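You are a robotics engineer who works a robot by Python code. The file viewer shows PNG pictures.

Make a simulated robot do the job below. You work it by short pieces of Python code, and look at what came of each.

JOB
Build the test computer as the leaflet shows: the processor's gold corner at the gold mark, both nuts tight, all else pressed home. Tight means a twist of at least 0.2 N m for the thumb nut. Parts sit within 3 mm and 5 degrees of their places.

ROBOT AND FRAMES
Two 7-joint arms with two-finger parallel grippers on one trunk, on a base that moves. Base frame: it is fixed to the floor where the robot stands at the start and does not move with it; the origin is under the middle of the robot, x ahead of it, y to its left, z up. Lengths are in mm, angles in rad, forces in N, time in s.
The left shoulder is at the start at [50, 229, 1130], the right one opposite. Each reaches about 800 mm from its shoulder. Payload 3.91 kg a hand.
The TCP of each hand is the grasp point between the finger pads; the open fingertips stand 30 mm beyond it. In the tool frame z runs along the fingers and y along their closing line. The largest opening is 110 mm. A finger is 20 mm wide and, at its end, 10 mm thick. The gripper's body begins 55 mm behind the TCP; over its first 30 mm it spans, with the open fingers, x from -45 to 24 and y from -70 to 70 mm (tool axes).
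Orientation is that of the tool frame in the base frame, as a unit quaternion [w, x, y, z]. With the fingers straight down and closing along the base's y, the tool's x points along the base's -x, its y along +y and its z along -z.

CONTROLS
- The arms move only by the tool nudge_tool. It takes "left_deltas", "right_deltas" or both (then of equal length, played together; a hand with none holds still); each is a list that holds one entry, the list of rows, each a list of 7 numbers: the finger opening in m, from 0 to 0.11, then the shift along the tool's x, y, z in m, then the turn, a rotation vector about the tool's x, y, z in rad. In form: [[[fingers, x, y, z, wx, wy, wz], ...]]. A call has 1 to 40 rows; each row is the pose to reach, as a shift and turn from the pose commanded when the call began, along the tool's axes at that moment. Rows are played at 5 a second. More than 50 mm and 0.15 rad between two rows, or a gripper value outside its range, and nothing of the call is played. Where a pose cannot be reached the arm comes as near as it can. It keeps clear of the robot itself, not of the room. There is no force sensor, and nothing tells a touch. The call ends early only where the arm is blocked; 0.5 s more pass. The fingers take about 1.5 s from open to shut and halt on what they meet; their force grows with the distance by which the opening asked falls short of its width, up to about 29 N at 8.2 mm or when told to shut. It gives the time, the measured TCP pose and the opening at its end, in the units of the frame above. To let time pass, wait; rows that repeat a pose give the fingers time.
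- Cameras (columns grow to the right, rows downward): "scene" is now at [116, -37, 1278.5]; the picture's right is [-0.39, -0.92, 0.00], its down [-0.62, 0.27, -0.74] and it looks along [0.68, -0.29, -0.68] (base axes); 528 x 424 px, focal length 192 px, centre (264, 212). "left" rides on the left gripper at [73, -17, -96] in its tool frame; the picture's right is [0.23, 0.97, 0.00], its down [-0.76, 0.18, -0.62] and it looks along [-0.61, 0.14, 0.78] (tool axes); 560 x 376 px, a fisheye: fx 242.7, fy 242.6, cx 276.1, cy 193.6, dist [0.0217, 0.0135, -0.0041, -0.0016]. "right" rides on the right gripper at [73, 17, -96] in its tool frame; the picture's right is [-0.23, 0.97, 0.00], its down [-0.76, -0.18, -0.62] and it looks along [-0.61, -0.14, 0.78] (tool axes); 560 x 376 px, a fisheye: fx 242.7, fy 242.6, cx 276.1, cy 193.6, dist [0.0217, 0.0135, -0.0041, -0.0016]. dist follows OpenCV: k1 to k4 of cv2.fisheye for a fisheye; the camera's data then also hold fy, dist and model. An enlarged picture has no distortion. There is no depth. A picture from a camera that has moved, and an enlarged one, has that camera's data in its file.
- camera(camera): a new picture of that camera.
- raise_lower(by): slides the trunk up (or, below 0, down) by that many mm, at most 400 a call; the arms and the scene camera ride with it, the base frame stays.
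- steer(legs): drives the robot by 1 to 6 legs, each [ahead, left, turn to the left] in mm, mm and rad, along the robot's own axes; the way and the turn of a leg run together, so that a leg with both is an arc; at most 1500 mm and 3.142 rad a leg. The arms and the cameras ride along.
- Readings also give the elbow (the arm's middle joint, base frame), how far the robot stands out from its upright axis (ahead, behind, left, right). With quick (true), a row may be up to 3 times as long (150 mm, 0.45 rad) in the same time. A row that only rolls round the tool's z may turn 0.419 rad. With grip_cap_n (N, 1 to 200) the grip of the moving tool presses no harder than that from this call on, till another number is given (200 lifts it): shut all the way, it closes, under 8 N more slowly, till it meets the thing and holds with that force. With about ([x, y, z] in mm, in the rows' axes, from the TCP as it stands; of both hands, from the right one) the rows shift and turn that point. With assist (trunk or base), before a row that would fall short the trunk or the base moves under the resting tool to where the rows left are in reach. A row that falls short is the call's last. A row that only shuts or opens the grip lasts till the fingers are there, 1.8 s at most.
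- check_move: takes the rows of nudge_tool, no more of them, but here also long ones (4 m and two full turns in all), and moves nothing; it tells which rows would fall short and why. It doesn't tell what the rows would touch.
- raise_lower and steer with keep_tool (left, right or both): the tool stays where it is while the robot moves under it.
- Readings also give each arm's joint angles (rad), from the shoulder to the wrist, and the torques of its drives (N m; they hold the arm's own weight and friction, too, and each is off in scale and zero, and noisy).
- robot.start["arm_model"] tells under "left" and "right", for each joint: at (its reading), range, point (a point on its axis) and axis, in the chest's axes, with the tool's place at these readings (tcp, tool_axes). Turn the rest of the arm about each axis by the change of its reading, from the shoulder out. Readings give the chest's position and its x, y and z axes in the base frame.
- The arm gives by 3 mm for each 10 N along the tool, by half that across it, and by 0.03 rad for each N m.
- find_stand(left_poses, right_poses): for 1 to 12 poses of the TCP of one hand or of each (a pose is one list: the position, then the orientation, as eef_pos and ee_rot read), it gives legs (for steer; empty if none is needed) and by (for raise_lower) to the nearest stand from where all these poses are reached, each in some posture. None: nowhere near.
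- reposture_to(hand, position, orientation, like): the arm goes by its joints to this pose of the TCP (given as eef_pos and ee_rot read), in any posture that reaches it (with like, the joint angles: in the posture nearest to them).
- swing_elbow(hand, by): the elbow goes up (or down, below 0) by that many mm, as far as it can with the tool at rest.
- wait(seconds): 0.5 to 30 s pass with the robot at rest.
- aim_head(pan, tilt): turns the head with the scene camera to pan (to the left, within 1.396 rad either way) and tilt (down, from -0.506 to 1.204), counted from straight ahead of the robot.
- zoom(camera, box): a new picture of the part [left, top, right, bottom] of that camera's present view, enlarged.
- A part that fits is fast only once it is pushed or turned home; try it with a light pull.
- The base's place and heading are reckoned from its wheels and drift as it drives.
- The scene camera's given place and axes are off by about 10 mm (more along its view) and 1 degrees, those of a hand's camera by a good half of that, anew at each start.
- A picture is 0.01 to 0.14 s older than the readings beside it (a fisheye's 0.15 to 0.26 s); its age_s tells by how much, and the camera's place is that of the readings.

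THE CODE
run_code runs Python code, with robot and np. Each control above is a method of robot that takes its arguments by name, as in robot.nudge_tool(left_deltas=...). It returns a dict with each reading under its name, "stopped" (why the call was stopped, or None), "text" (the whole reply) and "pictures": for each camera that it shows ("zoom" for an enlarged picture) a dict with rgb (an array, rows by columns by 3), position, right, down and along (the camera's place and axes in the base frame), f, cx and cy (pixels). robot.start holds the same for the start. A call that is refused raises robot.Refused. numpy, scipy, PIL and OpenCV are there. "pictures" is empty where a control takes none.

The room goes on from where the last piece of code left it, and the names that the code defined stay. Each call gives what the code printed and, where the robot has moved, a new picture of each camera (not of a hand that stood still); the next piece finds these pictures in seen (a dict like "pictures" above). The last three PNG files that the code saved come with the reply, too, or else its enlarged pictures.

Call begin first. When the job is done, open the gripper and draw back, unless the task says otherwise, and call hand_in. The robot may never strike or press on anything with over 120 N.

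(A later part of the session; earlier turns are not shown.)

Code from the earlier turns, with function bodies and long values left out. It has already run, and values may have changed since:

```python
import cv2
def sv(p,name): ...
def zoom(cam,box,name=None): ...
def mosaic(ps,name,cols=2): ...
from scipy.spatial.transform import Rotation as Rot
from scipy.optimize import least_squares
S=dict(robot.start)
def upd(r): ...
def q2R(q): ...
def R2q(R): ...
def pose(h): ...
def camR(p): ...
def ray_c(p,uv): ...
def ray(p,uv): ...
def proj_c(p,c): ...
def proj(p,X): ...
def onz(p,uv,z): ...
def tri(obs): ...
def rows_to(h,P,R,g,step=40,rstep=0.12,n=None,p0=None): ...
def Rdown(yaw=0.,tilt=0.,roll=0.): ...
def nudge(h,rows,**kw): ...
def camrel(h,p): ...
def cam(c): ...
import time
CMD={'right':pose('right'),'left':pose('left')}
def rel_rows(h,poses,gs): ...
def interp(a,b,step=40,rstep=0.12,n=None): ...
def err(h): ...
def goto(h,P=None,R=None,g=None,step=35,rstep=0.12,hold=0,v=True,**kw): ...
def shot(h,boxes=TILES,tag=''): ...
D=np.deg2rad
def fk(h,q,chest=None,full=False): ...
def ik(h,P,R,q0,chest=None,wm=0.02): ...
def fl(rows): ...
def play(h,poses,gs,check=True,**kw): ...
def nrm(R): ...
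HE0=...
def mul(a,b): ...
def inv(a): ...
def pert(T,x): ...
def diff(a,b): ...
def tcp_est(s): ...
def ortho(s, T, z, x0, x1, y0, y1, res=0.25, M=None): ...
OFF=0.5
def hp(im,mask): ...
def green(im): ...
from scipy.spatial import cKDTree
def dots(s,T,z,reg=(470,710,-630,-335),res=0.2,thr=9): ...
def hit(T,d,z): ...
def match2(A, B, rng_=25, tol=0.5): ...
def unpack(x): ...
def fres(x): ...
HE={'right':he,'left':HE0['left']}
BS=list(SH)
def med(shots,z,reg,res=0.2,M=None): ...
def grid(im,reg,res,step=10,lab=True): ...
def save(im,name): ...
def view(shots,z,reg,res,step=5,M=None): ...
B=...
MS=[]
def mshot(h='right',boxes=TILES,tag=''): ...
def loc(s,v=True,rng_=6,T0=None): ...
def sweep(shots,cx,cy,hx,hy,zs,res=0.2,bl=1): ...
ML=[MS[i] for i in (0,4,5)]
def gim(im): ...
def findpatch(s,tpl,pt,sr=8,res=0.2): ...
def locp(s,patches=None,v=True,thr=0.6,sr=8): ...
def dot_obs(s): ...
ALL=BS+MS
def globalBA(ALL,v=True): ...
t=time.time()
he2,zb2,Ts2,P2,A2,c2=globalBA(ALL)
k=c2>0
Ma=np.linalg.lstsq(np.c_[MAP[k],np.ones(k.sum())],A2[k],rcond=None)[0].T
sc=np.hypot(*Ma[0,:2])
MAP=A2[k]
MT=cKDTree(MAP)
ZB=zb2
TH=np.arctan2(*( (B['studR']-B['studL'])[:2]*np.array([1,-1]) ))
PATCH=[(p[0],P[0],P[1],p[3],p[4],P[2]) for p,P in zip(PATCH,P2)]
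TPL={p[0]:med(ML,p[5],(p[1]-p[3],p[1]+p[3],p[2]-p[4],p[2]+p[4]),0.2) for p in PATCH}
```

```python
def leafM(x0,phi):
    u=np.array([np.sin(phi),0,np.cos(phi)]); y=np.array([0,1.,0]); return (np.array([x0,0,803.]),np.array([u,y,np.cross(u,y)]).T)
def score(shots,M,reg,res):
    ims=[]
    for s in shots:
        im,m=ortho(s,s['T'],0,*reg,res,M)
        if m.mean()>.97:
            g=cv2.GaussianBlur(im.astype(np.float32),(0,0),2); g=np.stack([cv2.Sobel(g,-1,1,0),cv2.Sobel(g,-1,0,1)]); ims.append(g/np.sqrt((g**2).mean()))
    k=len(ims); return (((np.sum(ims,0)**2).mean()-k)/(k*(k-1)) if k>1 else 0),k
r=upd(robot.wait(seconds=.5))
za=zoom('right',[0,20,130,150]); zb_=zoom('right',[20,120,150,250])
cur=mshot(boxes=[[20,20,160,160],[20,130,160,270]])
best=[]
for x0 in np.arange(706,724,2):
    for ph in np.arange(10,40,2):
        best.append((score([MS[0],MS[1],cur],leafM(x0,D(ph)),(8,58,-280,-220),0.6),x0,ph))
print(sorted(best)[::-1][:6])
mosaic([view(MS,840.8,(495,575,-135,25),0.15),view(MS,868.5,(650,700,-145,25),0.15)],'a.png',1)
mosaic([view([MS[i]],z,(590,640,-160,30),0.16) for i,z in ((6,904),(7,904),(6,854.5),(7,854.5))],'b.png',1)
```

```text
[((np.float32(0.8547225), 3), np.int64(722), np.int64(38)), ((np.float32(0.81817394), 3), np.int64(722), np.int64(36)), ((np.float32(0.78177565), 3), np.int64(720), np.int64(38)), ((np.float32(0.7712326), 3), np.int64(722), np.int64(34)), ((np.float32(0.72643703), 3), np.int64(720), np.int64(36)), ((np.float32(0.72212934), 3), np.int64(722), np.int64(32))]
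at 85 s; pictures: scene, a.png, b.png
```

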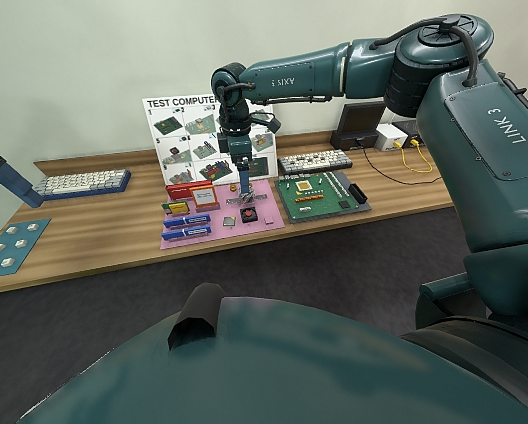

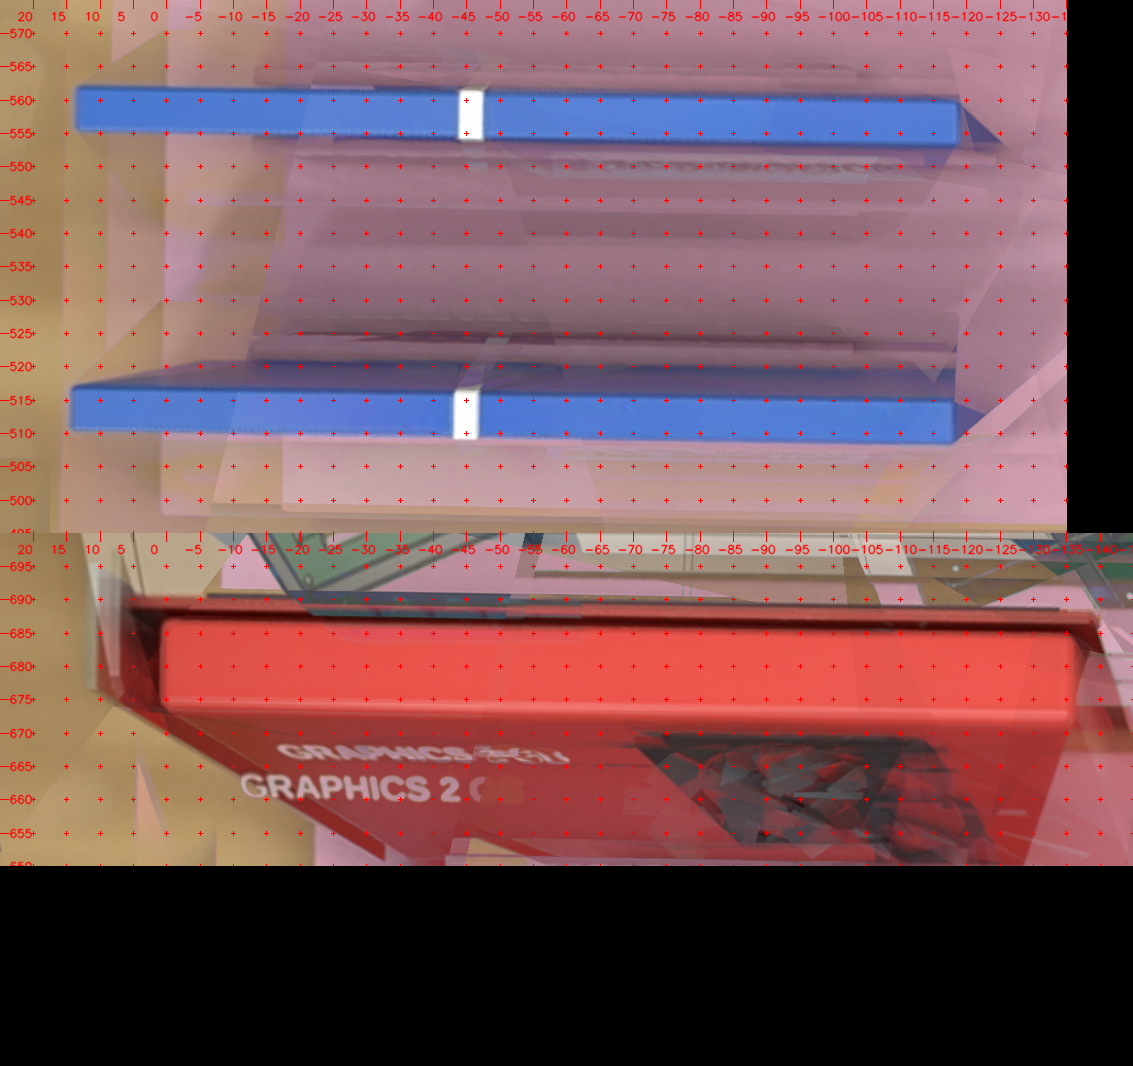

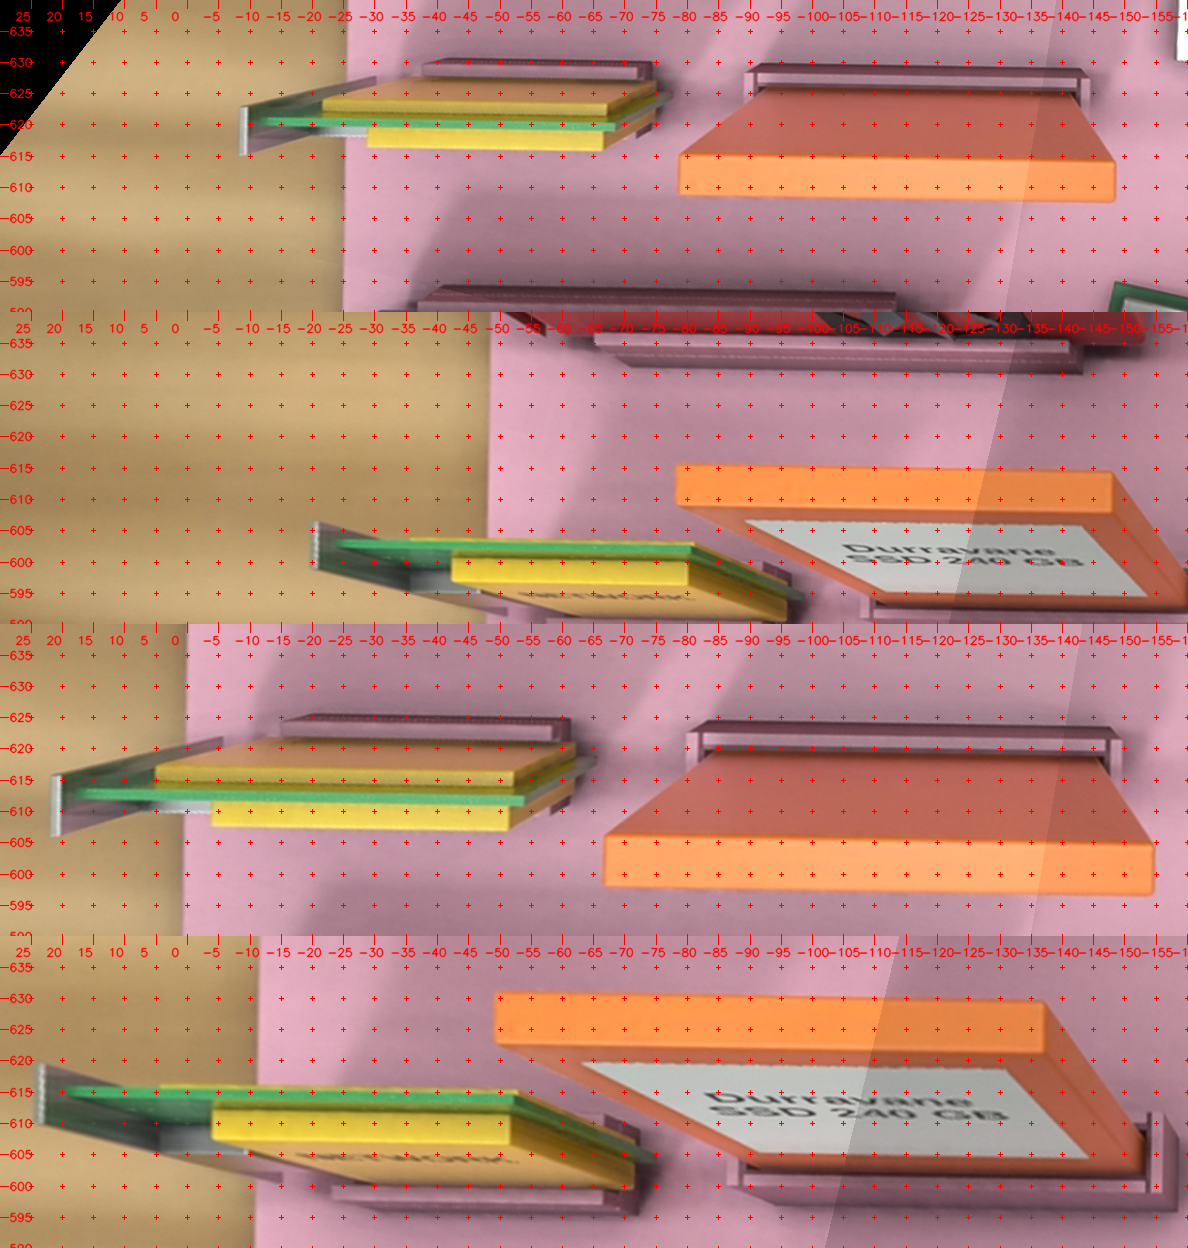

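```python
best=[]
for x0 in np.arange(716,740,2):
    for ph in np.arange(22,50,2):
        best.append((round(float(score([MS[0],MS[1],cur],leafM(x0,D(ph)),(8,68,-280,-220),0.6)[0]),3),int(x0),int(ph)))
print(sorted(best)[::-1][:6])
goto('right',[580,-280,980],Rdown(D(-180)))
goto('right',[560,-250,940],Rdown(D(-180)))
FS=[]
for g in (100,46,10):
    goto('right',g=g,hold=3)
    s=mshot(boxes=[[160,110,410,250],[200,130,290,220],[275,120,365,210]]); FS.append(s); print(s['w'])
mosaic([s['z'][0] for s in FS],'a.png',3); mosaic([FS[1]['z'][1],FS[1]['z'][2],FS[2]['z'][1],FS[2]['z'][2]],'b.png')
```

```text
[(0.906, 724, 42), (0.902, 724, 40), (0.893, 724, 44), (0.884, 724, 38), (0.872, 724, 46), (0.869, 726, 42)]
right cmd [ 580. -280.  980.] err [0.9 1.7 0.1] [ 4. -2.  2.] w 110.0 J7 0.881
right cmd [ 560. -250.  940.] err [ 1.2 -0.7 -0.6] [-2. -4.  2.] w 110.0 J7 0.99
right cmd [ 560. -250.  940.] err [ 1.1 -0.8 -0.5] [ 0. -4.  2.] w 99.9 J7 0.99
99.9
right cmd [ 560. -250.  940.] err [ 1.1 -0.9 -0.4] [ 0. -4.  2.] w 45.8 J7 0.99
45.8
right cmd [ 560. -250.  940.] err [ 1.1 -0.9 -0.4] [ 0. -4.  2.] w 9.8 J7 0.99
9.8
at 94 s; pictures: scene, right, a.png, b.png
```

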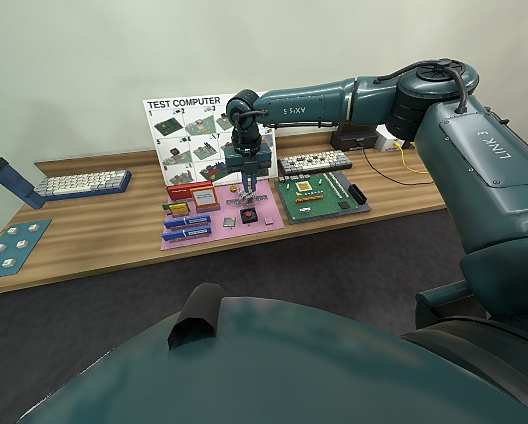

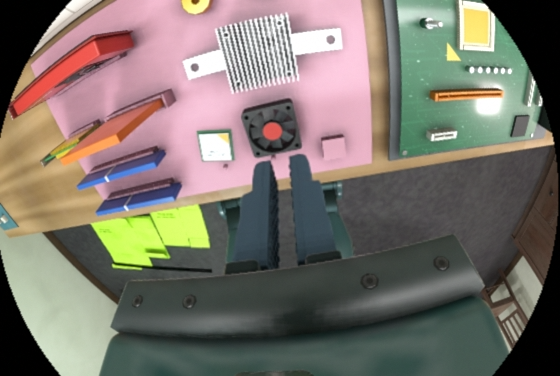

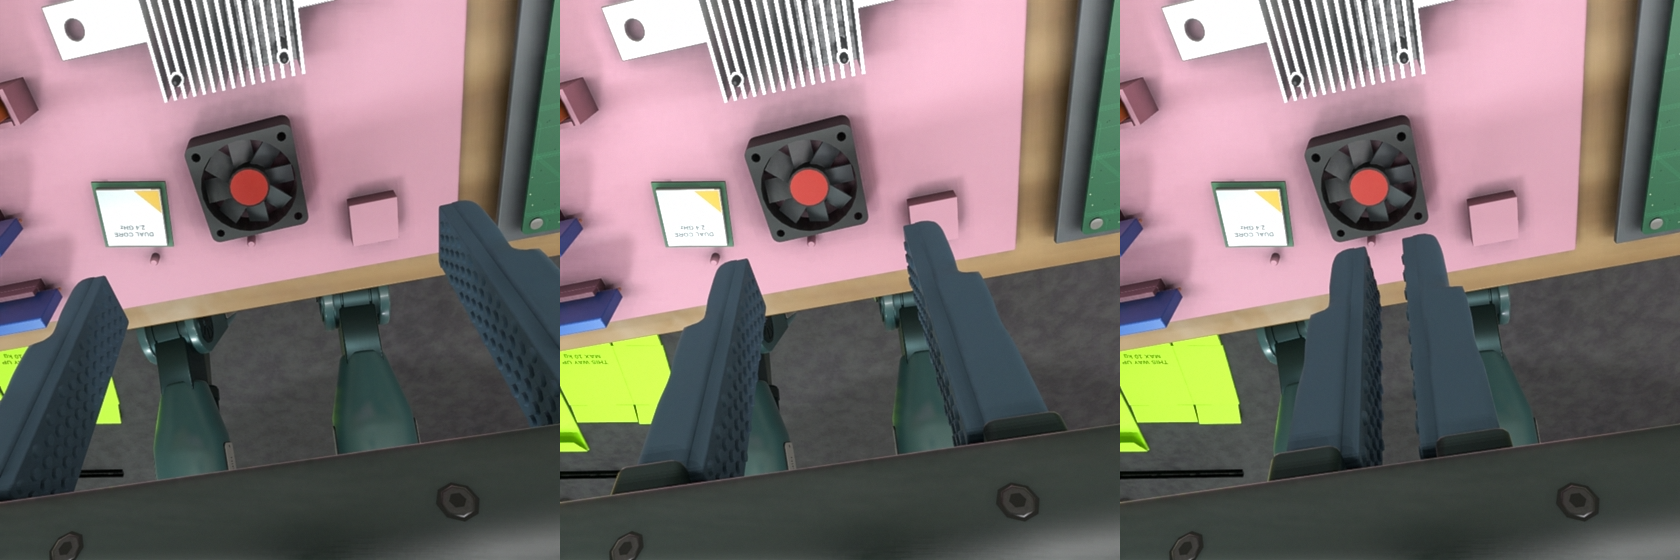

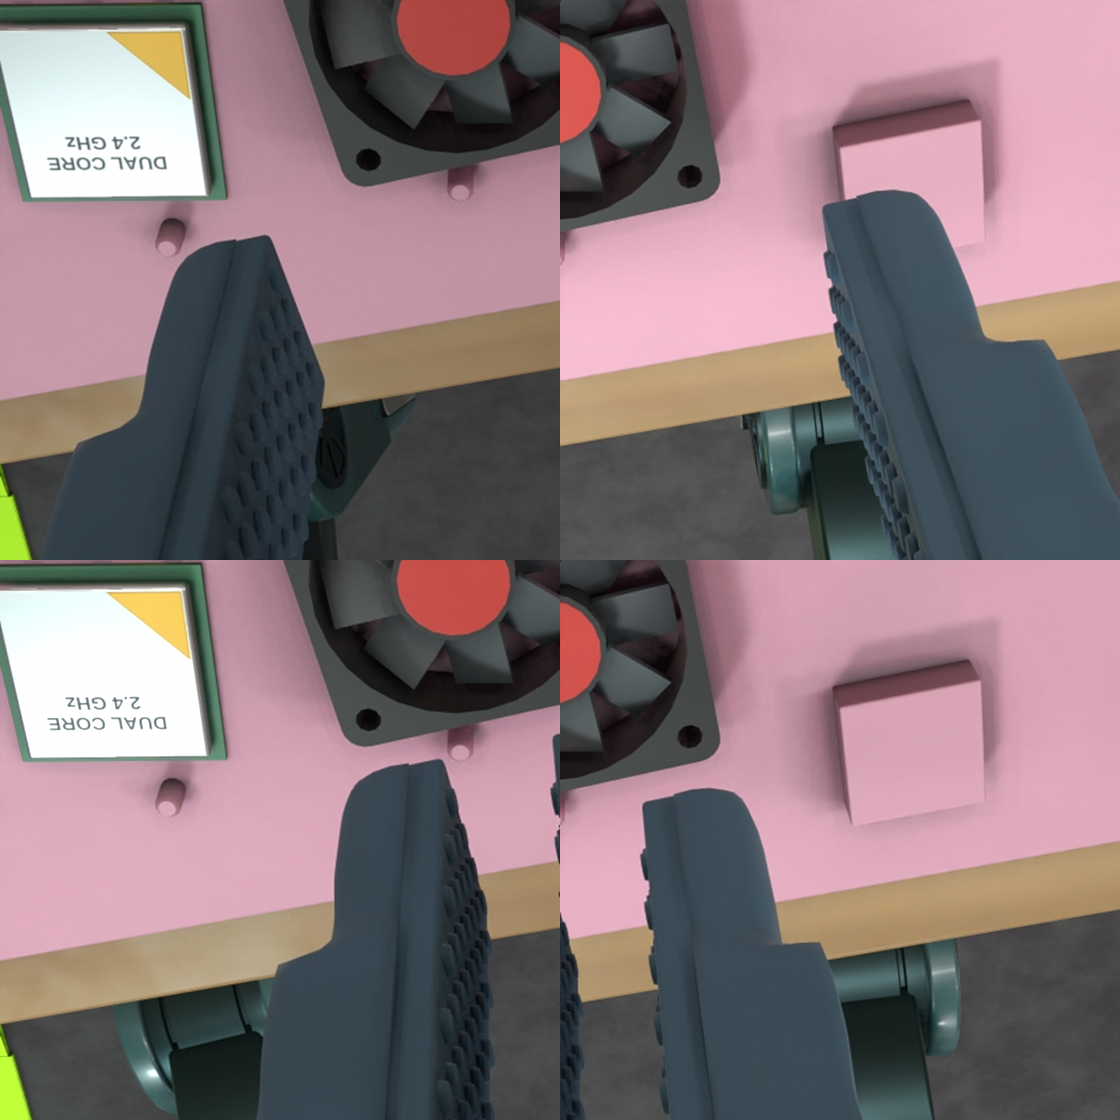

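```python
def tri_rays(rs):
    A=np.zeros((3,3)); b=np.zeros(3)
    for o,d in rs:
        M=np.eye(3)-np.outer(d,d); A+=M; b+=M@o
    X=np.linalg.solve(A,b); return X,np.array([np.linalg.norm(np.cross(X-o,d)) for o,d in rs]).round(2)
def fr(si,ti,uv,sg):
    s=FS[si]; he=HE['right']; return (he[0]-np.array([0,sg*s['w']/2,0]),he[1]@ray_c(s['z'][ti],uv))
print('A near',tri_rays([fr(0,0,(104,277),-1),fr(1,1,(270,236),-1),fr(2,1,(443,200),-1)]))
print('B near',tri_rays([fr(0,0,(439,207),1),fr(1,2,(263,207),1),fr(2,2,(83,243),1)]))
print('A far',tri_rays([fr(0,0,(128,316),-1),fr(1,1,(324,385),-1)]))
print('A step',tri_rays([fr(0,0,(26,347),-1),fr(1,1,(79,442),-1),fr(2,1,(278,405),-1)]))
print('B step',tri_rays([fr(0,0,(542,250),1),fr(1,2,(484,341),1),fr(2,2,(260,383),1)]))
def toolview(s,plane,c,reg,res=0.1,step=5):
    # view of a plane of the tool frame
    s2=dict(s); s2['T']=HE[s['h']]
    if plane=='x': M=(np.array([c,0,0.]),np.array([[0,0,-1.],[0,-1,0],[-1,0,0]]).T)   # up=-z, right=+y
    if plane=='z': M=(np.array([0,0,c]),np.array([[-1,0,0.],[0,1,0],[0,0,-1]]).T)     # up=-x, right=-y
    if plane=='y': M=(np.array([0,c,0]),np.array([[0,0,-1.],[1,0,0],[0,-1,0]]).T)     # up=-z, right=-x
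    return grid(ortho(s2,s2['T'],0,*reg,res,M)[0],reg,res,step)
mosaic([toolview(FS[1],'x',10,(-36,20,-45,45),0.1),toolview(FS[2],'x',10,(-36,20,-45,45),0.1)],'a.png',1)
```

```text
A near (array([10.331, -0.408, 27.564]), array([0.22, 0.16, 0.13]))
B near (array([ 9.579,  0.755, 29.011]), array([0.14, 0.05, 0.14]))
A far (array([-8.907, -0.88 , 29.66 ]), array([1.14, 1.14]))
A step (array([ 11.826, -13.437,  -2.676]), array([0.24, 0.32, 0.19]))
B step (array([10.966, 14.185, -1.82 ]), array([0.24, 0.15, 0.16]))
at 94 s; pictures: a.png
```

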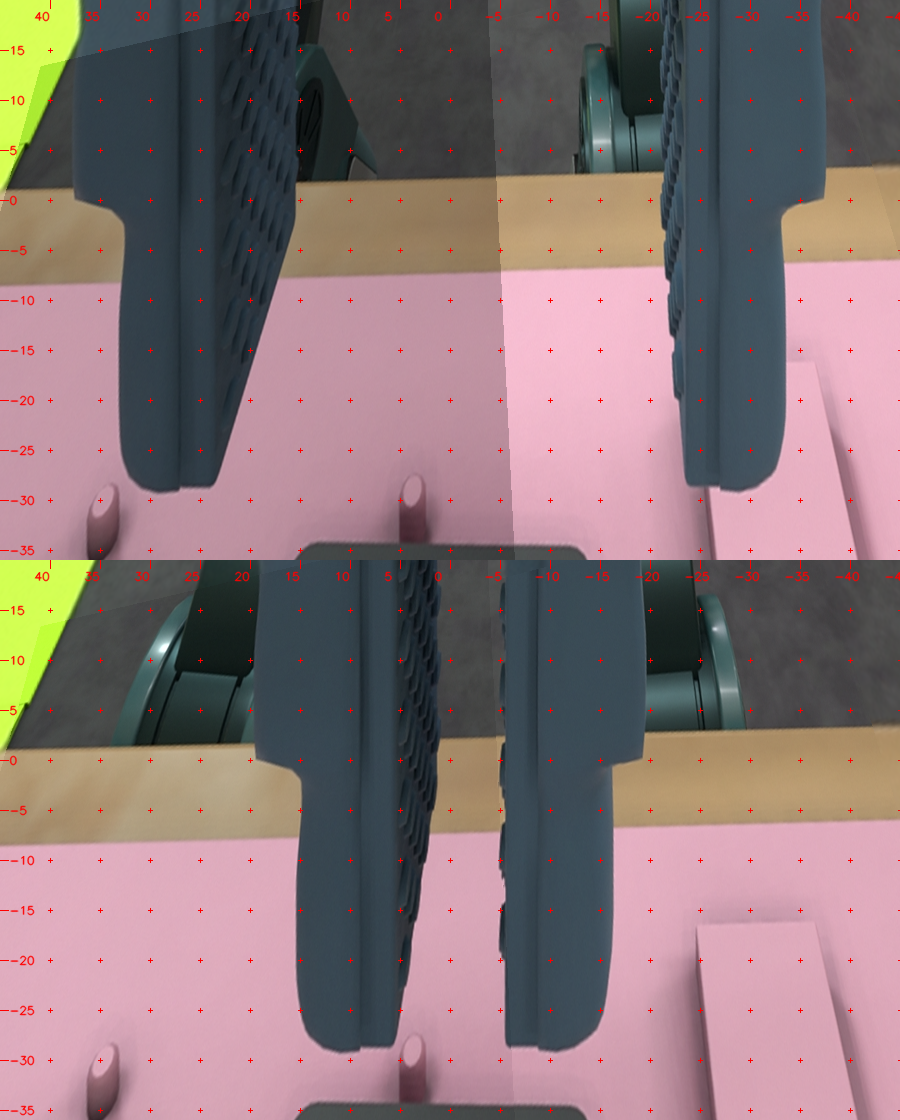

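```python
TIP=29.6
CPU=np.array([544.07,-174.85,809.6]); cyaw=D(-12.55-180)
def draw(s,ti,pts,col=(255,0,0),closed=True,im=None,frame='world'):
    p=s['z'][ti]; T=s['T'] if frame=='world' else HE[s['h']]
    im=np.asarray(p['rgb']).astype(np.uint8).copy() if im is None else im
    uv=proj_c(p,(np.asarray(pts,float)-T[0])@T[1])-OFF
    cv2.polylines(im,[np.round(uv*8).astype(np.int32)],closed,col,1,cv2.LINE_AA,3); return im
NEAR=[[170,20,300,150],[270,20,400,150],[215,105,345,235]]
goto('right',[CPU[0],CPU[1],940],Rdown(cyaw),g=42)
goto('right',[CPU[0],CPU[1],860],Rdown(cyaw),step=25)
s=mshot(boxes=NEAR+[[330,90,460,220]]); locp(s,sr=4)
mosaic(s['z'],'a.png')
```

```text
right cmd [ 544.07 -174.85  940.  ] err [0.3 1.2 1.1] [-2.  0. -3.] w 41.9 J7 1.328
right cmd [ 544.07 -174.85  860.  ] err [ 0.2 -0.6 -1.6] [-2. -2. -1.] w 41.9 J7 1.335
locp 8 res [0.03 0.05 0.11 0.09 0.03 0.05 0.06 0.06] tcp [ 543.5 -174.4  859.8] vs cmd [-0.6  0.5 -0.2 -0.9 -2.4 -0.5] vs est [-0.4  0.4  1.2  0.4 -0.4  0.2]
at 97 s; pictures: scene, right, a.png
```

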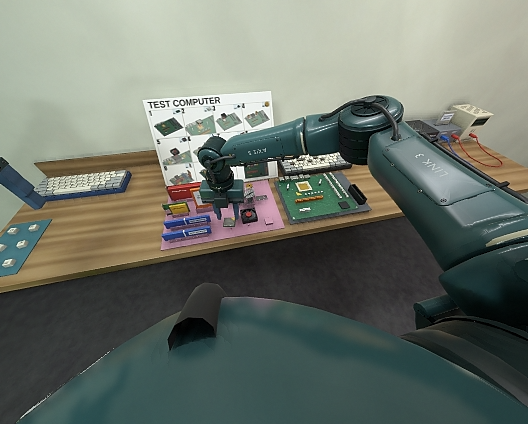

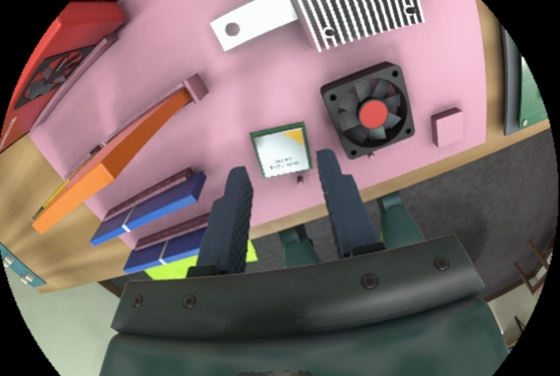

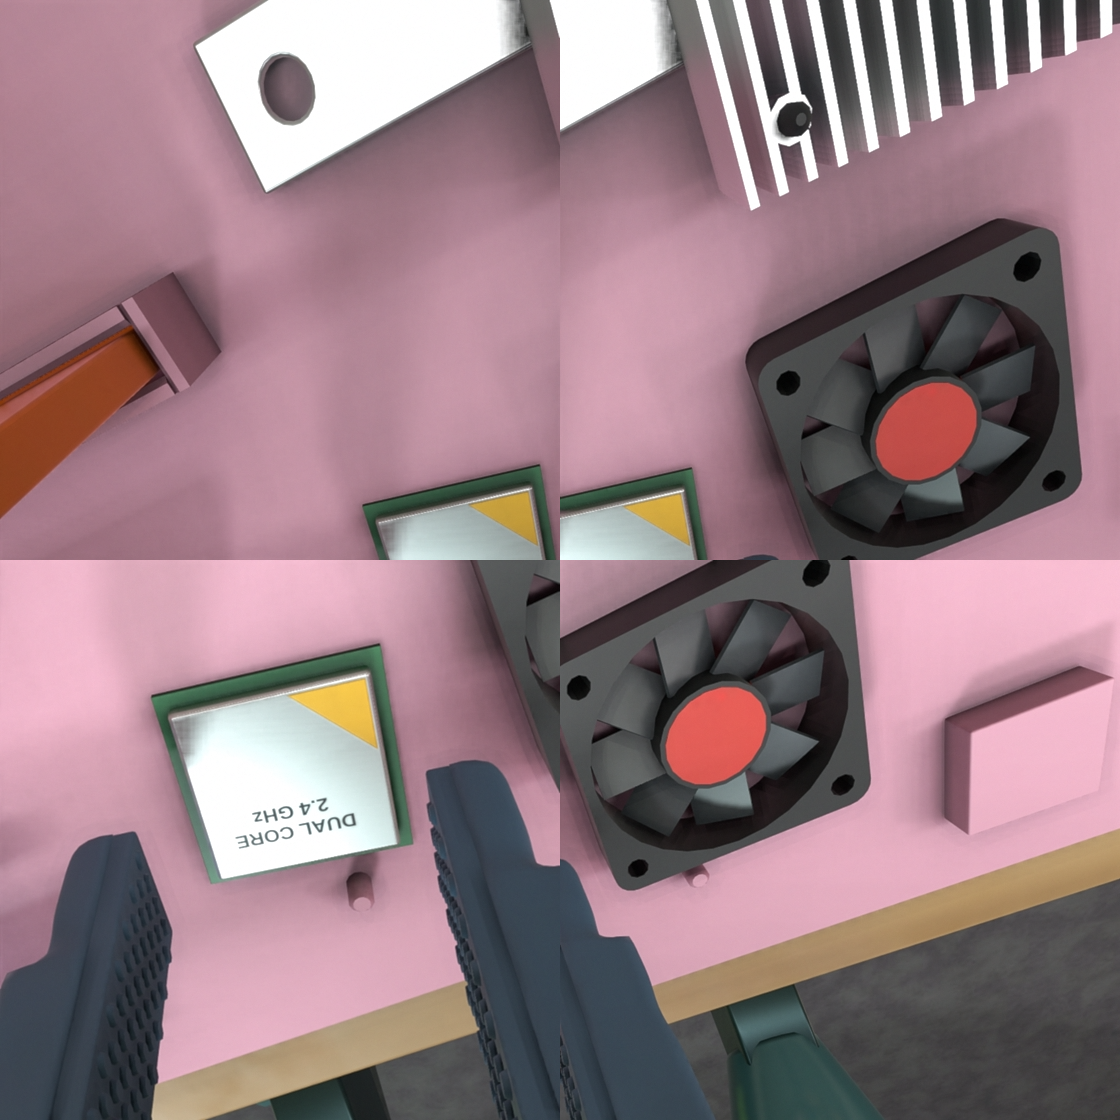

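```python
def wray(s,ti,uv): return (s['T'][0],s['T'][1]@ray_c(s['z'][ti],uv))
def wz(s,ti,uv,z):
    o,d=wray(s,ti,uv); return o+d*(z-o[2])/d[2]
for z in (805,806,807,808):
    Q=np.array([wz(s,2,uv,z) for uv in ((151,136),(383,86),(411,285),(212,322))]); print(z,Q.mean(0),np.linalg.norm(Q-np.roll(Q,1,0),axis=1))
PATCH_NOCPU=[p for p in PATCH if not p[0].startswith('cpu')]
for z in (842,837,835.5,834):
    goto('right',[CPU[0]+0.5,CPU[1]-0.4,z],g=42,step=10)
    s=mshot(boxes=NEAR[1:]+[[330,90,460,220],NEAR[0]]); locp(s,sr=3); print(S['right_joint torques'])
mosaic(s['z'],'a.png')
```

```text
805 [ 543.568 -174.652  805.   ] [37.593 37.996 37.659 37.06 ]
806 [ 544.064 -174.856  806.   ] [37.342 37.743 37.408 36.813]
807 [ 544.56 -175.06  807.  ] [37.092 37.49  37.158 36.566]
808 [ 545.056 -175.264  808.   ] [36.842 37.237 36.907 36.319]
right cmd [ 544.57 -175.25  842.  ] err [-0.6  0.7 -0.2] [-2. -2. -1.] w 41.9 J7 1.33
locp 7 res [0.01 0.03 0.05 0.02 0.05 0.02 0.07] tcp [ 543.8 -175.1  842. ] vs cmd [-0.7  0.2  0.  -1.5 -1.5 -0.8] vs est [ 0.2 -0.4  1.   0.4  0.1  0.3]
[22.39, 0.21, 4.31, -0.66, -0.04, 0.0, 0.05]
right cmd [ 544.57 -175.25  837.  ] err [ 0.8  0.8 -0.6] [-2. -2. -1.] w 41.9 J7 1.326
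locp 7 res [0.02 0.04 0.06 0.02 0.07 0.04 0.06] tcp [ 544.5 -174.3  837. ] vs cmd [-0.   0.9  0.  -1.4 -2.3 -1.1] vs est [-0.4 -0.1  1.   0.4  0.1  0.5]
[22.14, 0.17, 3.93, -0.35, 0.0, -0.05, 0.0]
right cmd [ 544.57 -175.25  835.5 ] err [ 0.5 -0.2  1.3] [-2. -2. -1.] w 41.9 J7 1.323
locp 7 res [0.02 0.04 0.07 0.05 0.04 0.   0.06] tcp [ 545.6 -174.7  835.7] vs cmd [ 1.   0.6  0.2 -1.3 -1.8 -1.1] vs est [0.2 0.3 0.3 0.7 0.3 0.2]
[22.03, -0.56, 4.1, -0.12, -0.02, -0.09, 0.03]
right cmd [ 544.57 -175.25  834.  ] err [1.2 1.3 0.6] [-2. -2. -1.] w 41.4 J7 1.323
locp 7 res [0.01 0.03 0.01 0.04 0.05 0.02 0.07] tcp [ 545.6 -174.6  834.8] vs cmd [ 1.   0.6  0.8 -1.3 -1.3 -0.8] vs est [-0.1 -0.3  1.3  0.1 -0.   1.3]
[20.82, 0.07, 3.86, -0.56, -0.06, -0.03, 0.03]
at 102 s; pictures: scene, right, a.png
```

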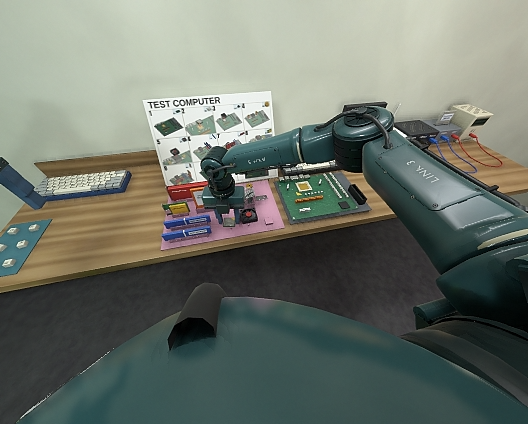

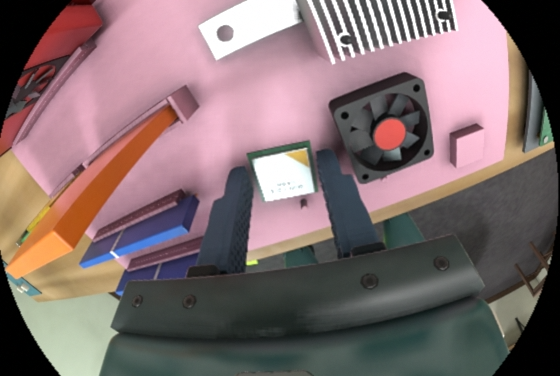

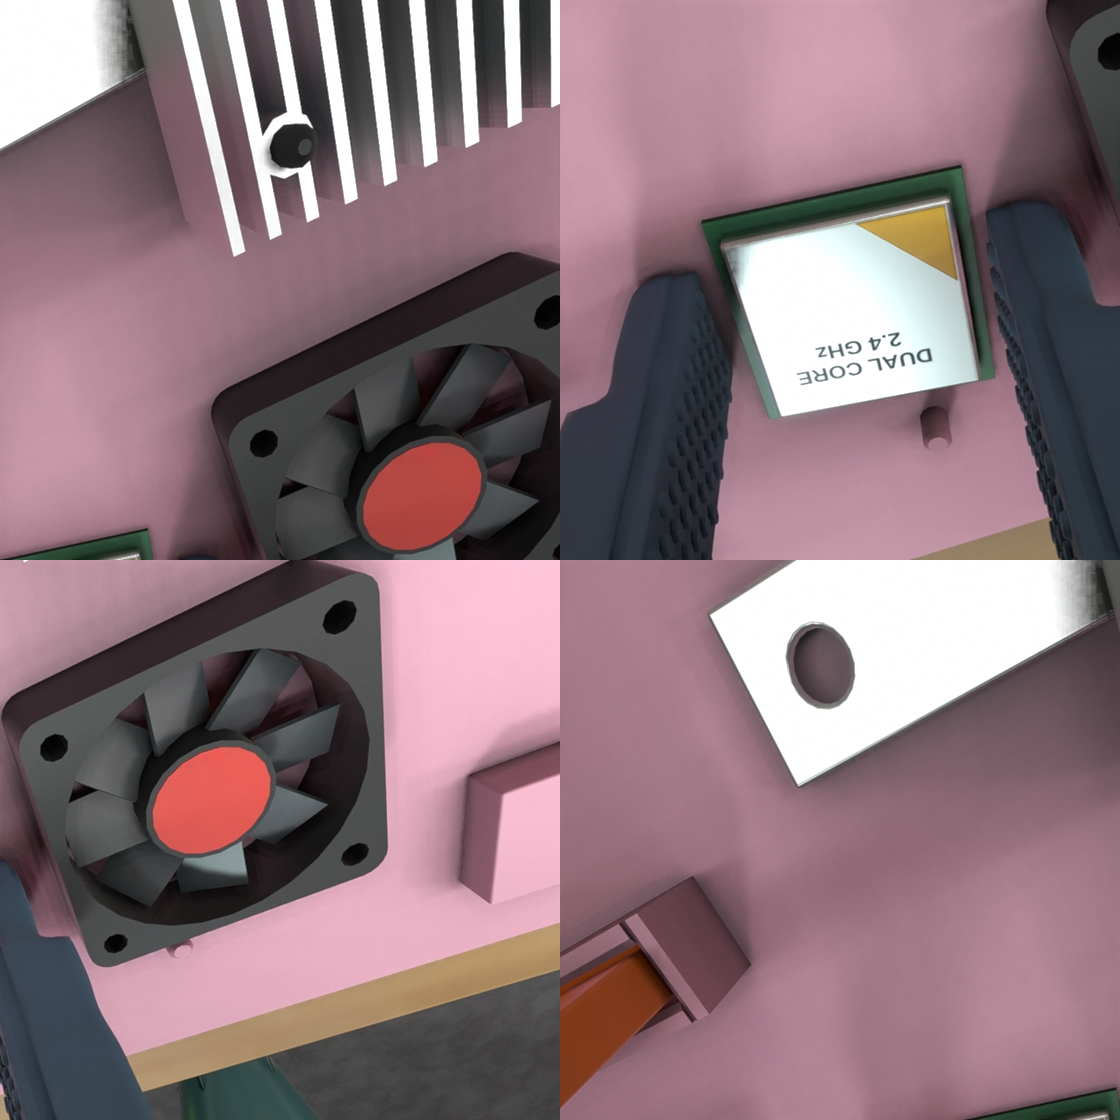

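```python
goto('right',[CPU[0]-0.4,CPU[1]-0.5,836.8],g=42)
s=mshot(boxes=NEAR[1:]+[[330,90,460,220],NEAR[0]]); locp(s,sr=3)
if abs(s['tcp'][0][2]-836.8)<0.6:
    goto('right',g=20,hold=8,grip_cap_n=14)
    s=mshot(boxes=NEAR[1:]+[[330,90,460,220],NEAR[0]]); locp(s,PATCH_NOCPU,sr=3); print(s['w'])
mosaic(s['z'][1:2],'a.png',1)
```

```text
right cmd [ 543.67 -175.35  836.8 ] err [ 1.3  0.  -0.9] [-2. -2. -1.] w 41.8 J7 1.328
locp 7 res [0.01 0.03 0.07 0.02 0.08 0.05 0.05] tcp [ 544.3 -175.   836.7] vs cmd [ 0.7  0.4 -0.1 -1.8 -1.5 -1.4] vs est [-0.2  0.2  1.7  0.2 -0.2  0.1]
right cmd [ 543.67 -175.35  836.8 ] err [ 1.3  0.3 -1.1] [-2. -2. -1.] w 32.2 J7 1.328
locp 5 res [0.02 0.03 0.06 0.   0.03] tcp [ 544.3 -174.9  836.6] vs cmd [ 0.7  0.5 -0.2 -2.3 -1.6 -0.8] vs est [-0.3  0.2  1.6 -0.3 -0.2  0.6]
32.2
at 106 s; pictures: scene, right, a.png
```

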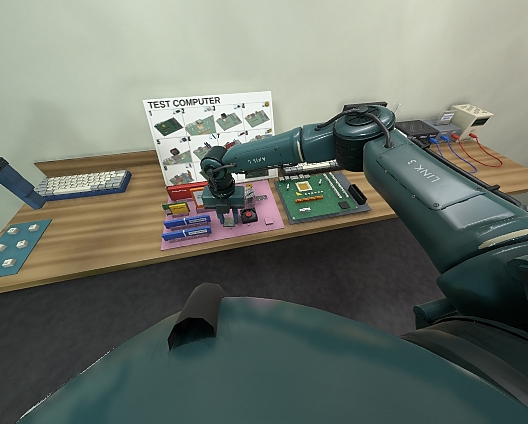

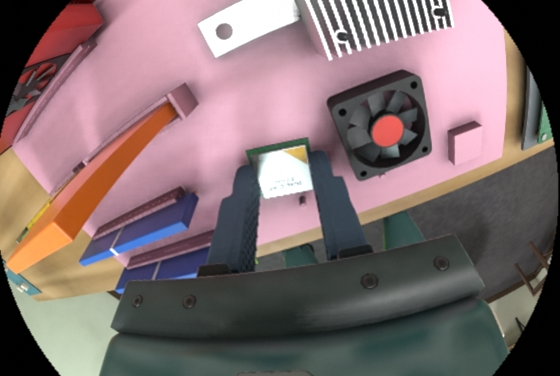

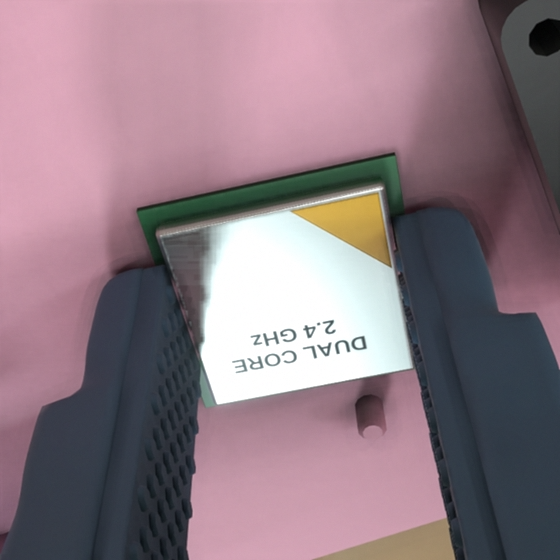

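```python
g0=s; 
goto('right',CMD['right'][0]+[0,0,20],step=8)
s=mshot(boxes=[NEAR[2]]); g0b=dict(g0); g0b['z']=[g0['z'][1]]
zl=g0['tcp'][0][2]-809.6; print(zl,s['w'])
mosaic([toolview(g0b,'z',zl,(-28,28,-28,28),0.1),toolview(s,'z',zl,(-28,28,-28,28),0.1)],'a.png')
```

```text
right cmd [ 543.67 -175.35  856.8 ] err [0.9 0.9 0.5] [-2. -2. -1.] w 32.2 J7 1.33
26.99222007534786 32.2
at 107 s; pictures: scene, right, a.png
```

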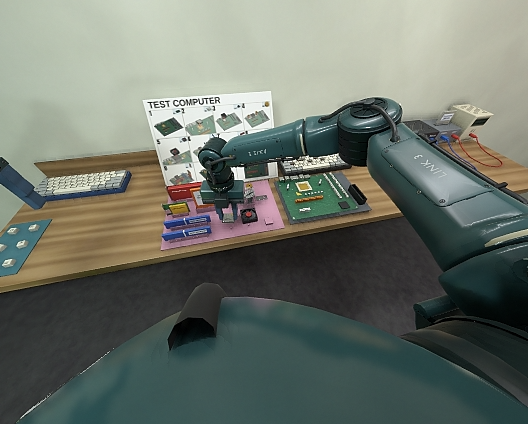

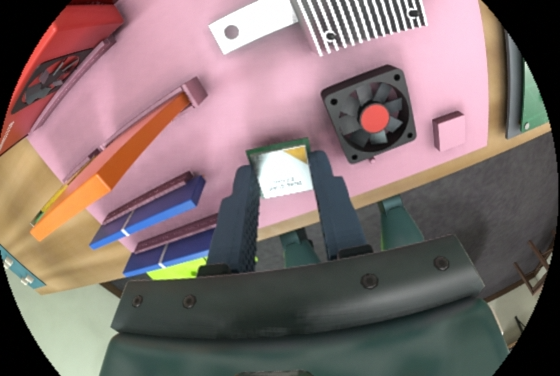

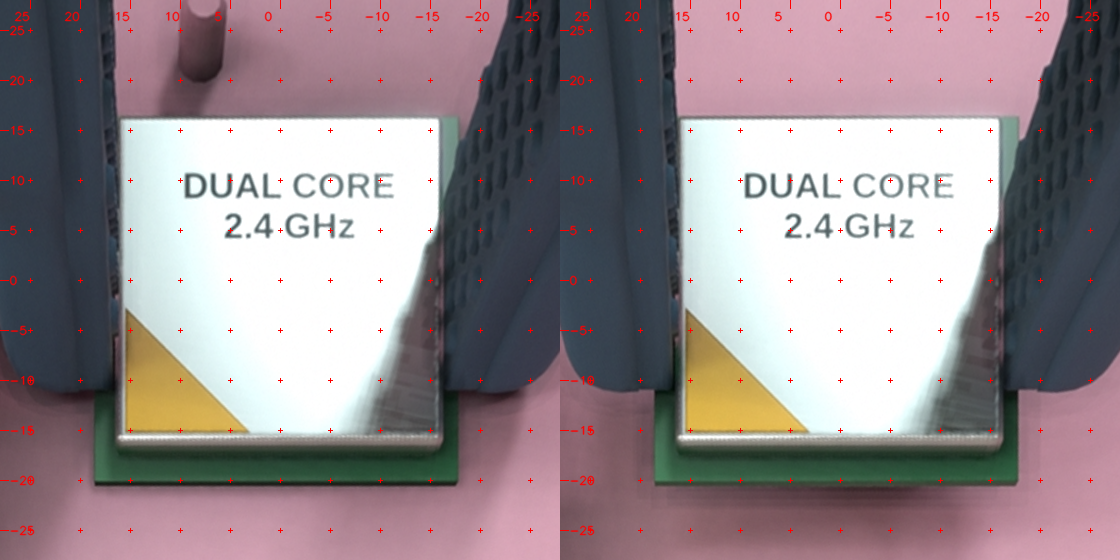

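```python
PATCH=PATCH_NOCPU
LB=[[160,20,290,150],[275,20,405,150],[215,105,345,235]]
def look(boxes=None,lf=None,v=True):
    s=mshot(boxes=boxes or LB)
    ok=(lf or loc)(s,v=v)
    if not ok: raise RuntimeError('no fix')
    return s
def servo(T,n=4,tol=0.25,rtol=2.5,boxes=None,lf=None,first=True,gain=1.0):
    global BIAS
    if first: 
        c=pert(T,-BIAS); goto('right',c[0],c[1],step=15,v=False)
    for i in range(n):
        s=look(boxes,lf,v=False); e=diff(s['tcp'],T); print(' servo e',e.round(2))
        BIAS=diff(s['tcp'],CMD['right'])
        if np.abs(e[:2]).max()<tol and abs(e[2])<0.5 and np.abs(e[3:]).max()<rtol: break
        if i<n-1:
            c=pert(CMD['right'],-gain*e); goto('right',c[0],c[1],v=False)
    return s
BIAS=np.zeros(6)
goto('right',CMD['right'][0]+[0,0,70])
goto('right',[570,-330,930],Rdown(D(-100)))
goto('right',[632.8,-458.8,910],Rdown(TH))
cT=lambda z:(np.array([B['sock'][0]-0.25,B['sock'][1]+0.1,z]),Rdown(TH))
s=servo(cT(B['sock'][2]+31.6+8))
mosaic(s['z'],'a.png',3)
```

```text
right cmd [ 543.67 -175.35  926.8 ] err [ 1.9  1.  -0.2] [-2. -2. -1.] w 32.2 J7 1.325
right cmd [ 570. -330.  930.] err [ 0.1  0.4 -0.4] [ 3. -0.  0.] w 32.2 J7 -0.534
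right cmd [ 632.8 -458.8  910. ] err [-0.7 -1.1  0.5] [2. 2. 3.] w 32.2 J7 -2.707
 servo e [-0.38  0.72 -1.08  2.69  0.16 -0.35]
 servo e [ 0.36 -0.62  1.04  2.74 -0.12 -0.77]
 servo e [ 0.68  0.61 -0.11 -5.7   2.13 -0.73]
 servo e [ 0.36 -0.53 -0.22  2.98  0.04 -0.55]
at 120 s; pictures: scene, right, a.png
```

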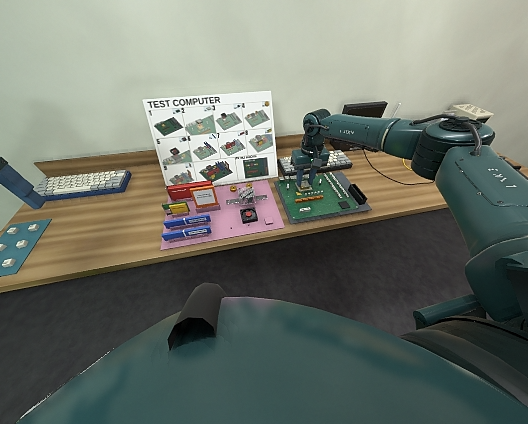

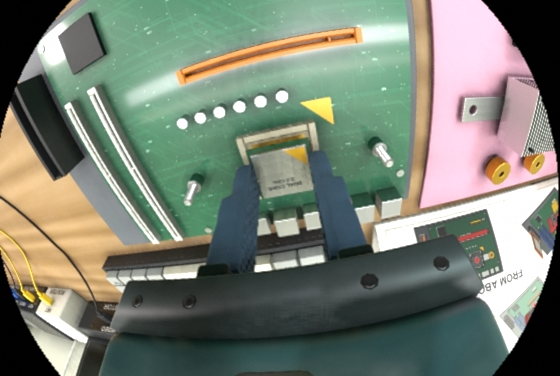

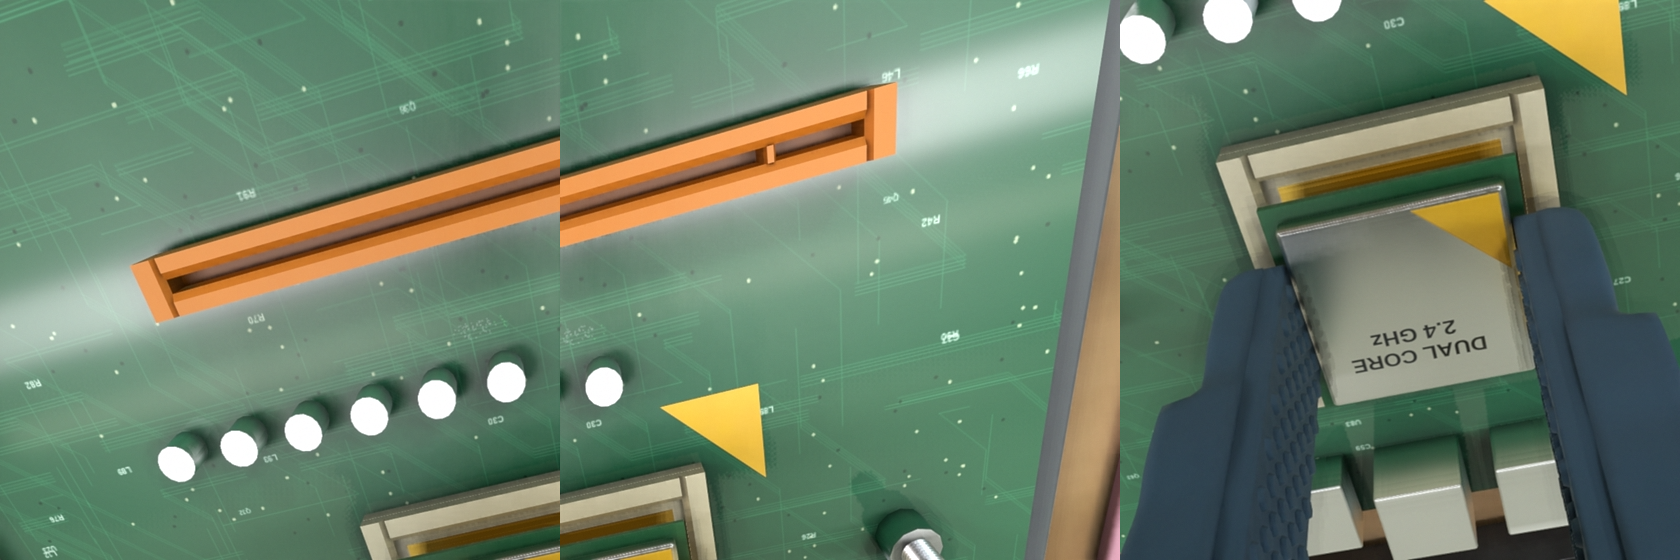

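```python
def stepto(T,s,gain=0.5,boxes=None,lf=None,rot=False,zgain=0.0,v=True):
    # move so that the commanded z changes with the target; correct xy by part of the error seen
    e=diff(s['tcp'],T); c=CMD['right']
    P=c[0].copy(); P[:2]-=gain*e[:2]; P[2]=T[0][2]-zgain*(s['tcp'][0][2]-c[0][2])
    R=c[1]
    if rot: R=Rot.from_rotvec(-gain*e[3:]/1000).as_matrix()@R
    goto('right',P,R,step=6,v=False)
    s=look(boxes,lf,v=False); e=diff(s['tcp'],T)
    if v: print('e',e.round(2),'z %.2f cmdz %.2f'%(s['tcp'][0][2],P[2]),'tq',S['right_joint torques'][:4],'w',s['w'])
    return s
z0=B['sock'][2]+31.6
for dz in (5,3.2):
    s=stepto(cT(z0+dz),s)
mosaic(s['z'][2:],'a.png',1)
```

```text
e [-0.49  0.32  0.    2.75 -0.07 -0.54] z 859.34 cmdz 859.34 tq [23.05, 0.3, 4.11, -0.28] w 32.2
e [ 0.45  0.04 -0.35  2.85  0.05 -0.7 ] z 857.19 cmdz 857.54 tq [23.57, 0.04, 3.93, -0.29] w 32.2
at 122 s; pictures: scene, right, a.png
```

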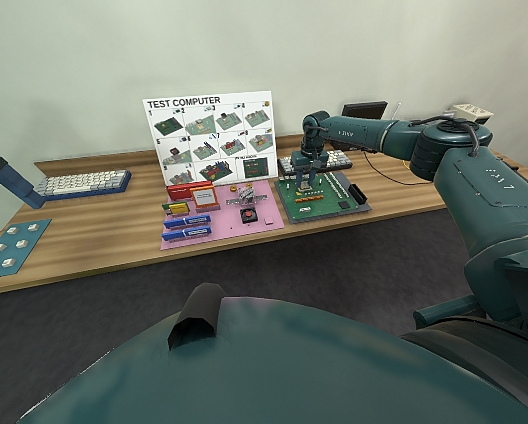

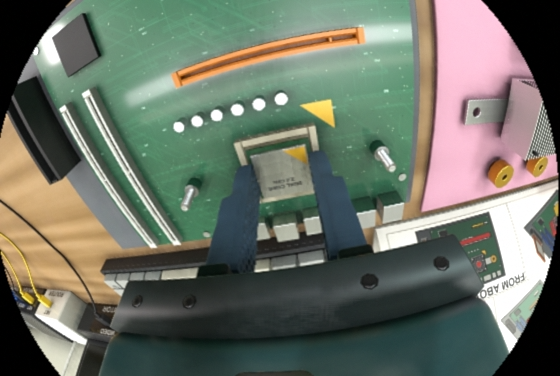

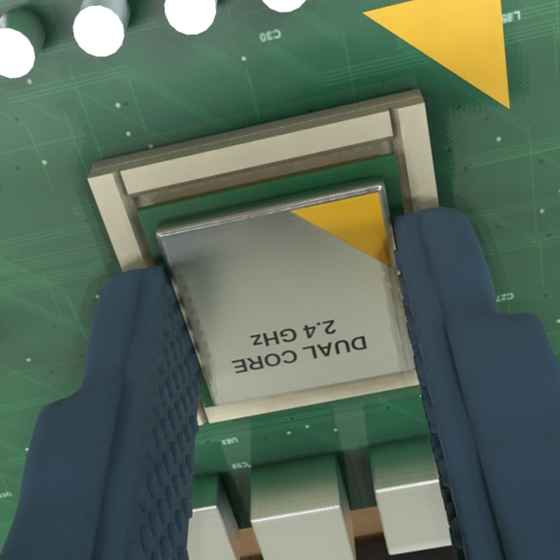

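```python
for dz in (1.5,0.2):
    s=stepto(cT(z0+dz),s,gain=0.3)
mosaic([s['z'][2],toolview(s,'z',zl,(-28,28,-28,28),0.1)],'a.png',2)
```

```text
e [ 0.27 -0.61 -0.84  3.09 -0.   -0.44] z 855.00 cmdz 855.84 tq [22.98, 0.49, 3.65, -0.16] w 32.2
e [ 0.27 -0.56  0.35  1.58 -0.11 -0.53] z 854.89 cmdz 854.54 tq [21.81, -0.34, 3.18, -0.41] w 32.2
at 124 s; pictures: scene, a.png
```

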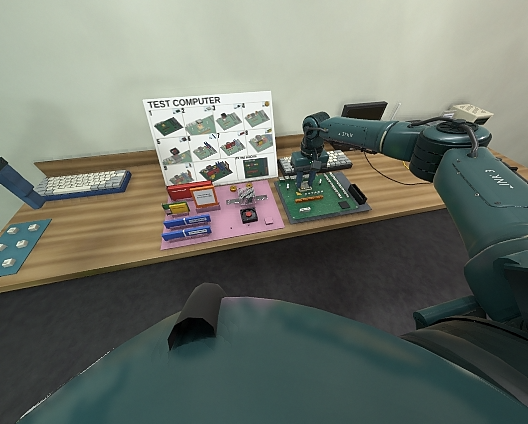

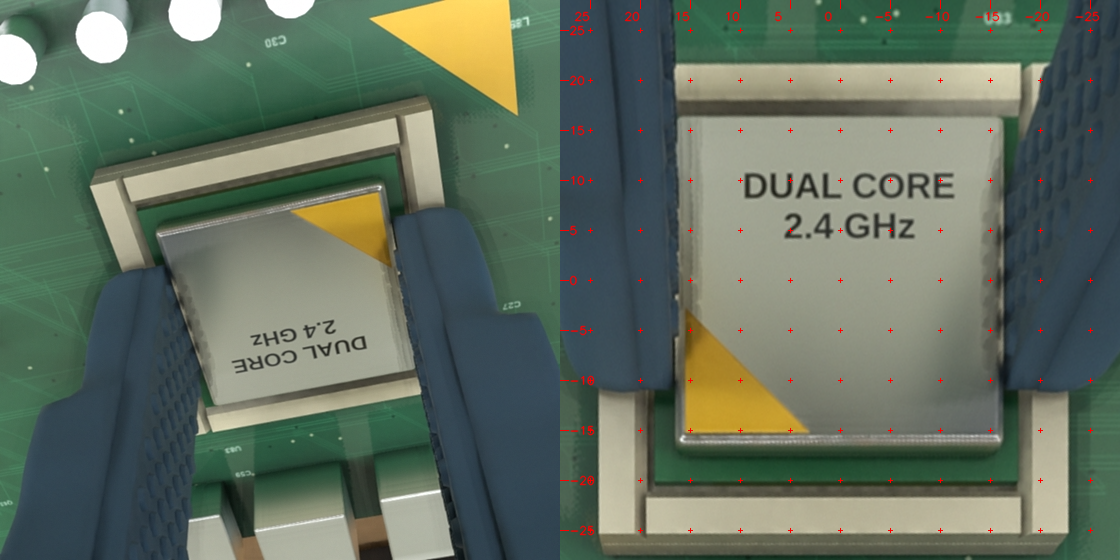

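```python
goto('right',CMD['right'][0]+[0,0,0.6],g=39,hold=4)
goto('right',CMD['right'][0]+[0,0,25],step=8)
s1=look()
goto('right',CMD['right'][0]+[60,0,10],step=20)
s2=look()
reg=(604,660,-487,-431)
mosaic([s1['z'][2],view([s1],ZB+3+4.6,reg,0.1),view([s2],ZB+3+4.6,reg,0.1)],'a.png',3)
print(sweep([s1,s2],625,-459,8,14,ZB+np.arange(5,12,.1))[0]-ZB,sweep([s1,s2],640,-459,6,14,ZB+np.arange(5,12,.1))[0]-ZB)
```

```text
right cmd [ 631.739 -459.11   855.139] err [1.  0.8 1.3] [ 2.  2. -3.] w 39.4 J7 -2.716
right cmd [ 631.739 -459.11   880.139] err [ 1.1 -0.3 -0. ] [ 2.  2. -3.] w 39.4 J7 -2.709
loc 124 / 131 rms 0.021 tcp [ 632.31 -459.05  879.72] vs cmd [ 0.57  0.06 -0.41  1.35  2.08 -2.62]
right cmd [ 691.739 -459.11   890.139] err [-0.8  1.9  1.4] [ 2. -2. -3.] w 39.4 J7 -3.019
loc 108 / 109 rms 0.019 tcp [ 691.15 -457.58  890.42] vs cmd [-0.59  1.53  0.28  1.63 -1.71 -2.29]
8.100000000000023 7.600000000000023
at 129 s; pictures: scene, right, a.png
```

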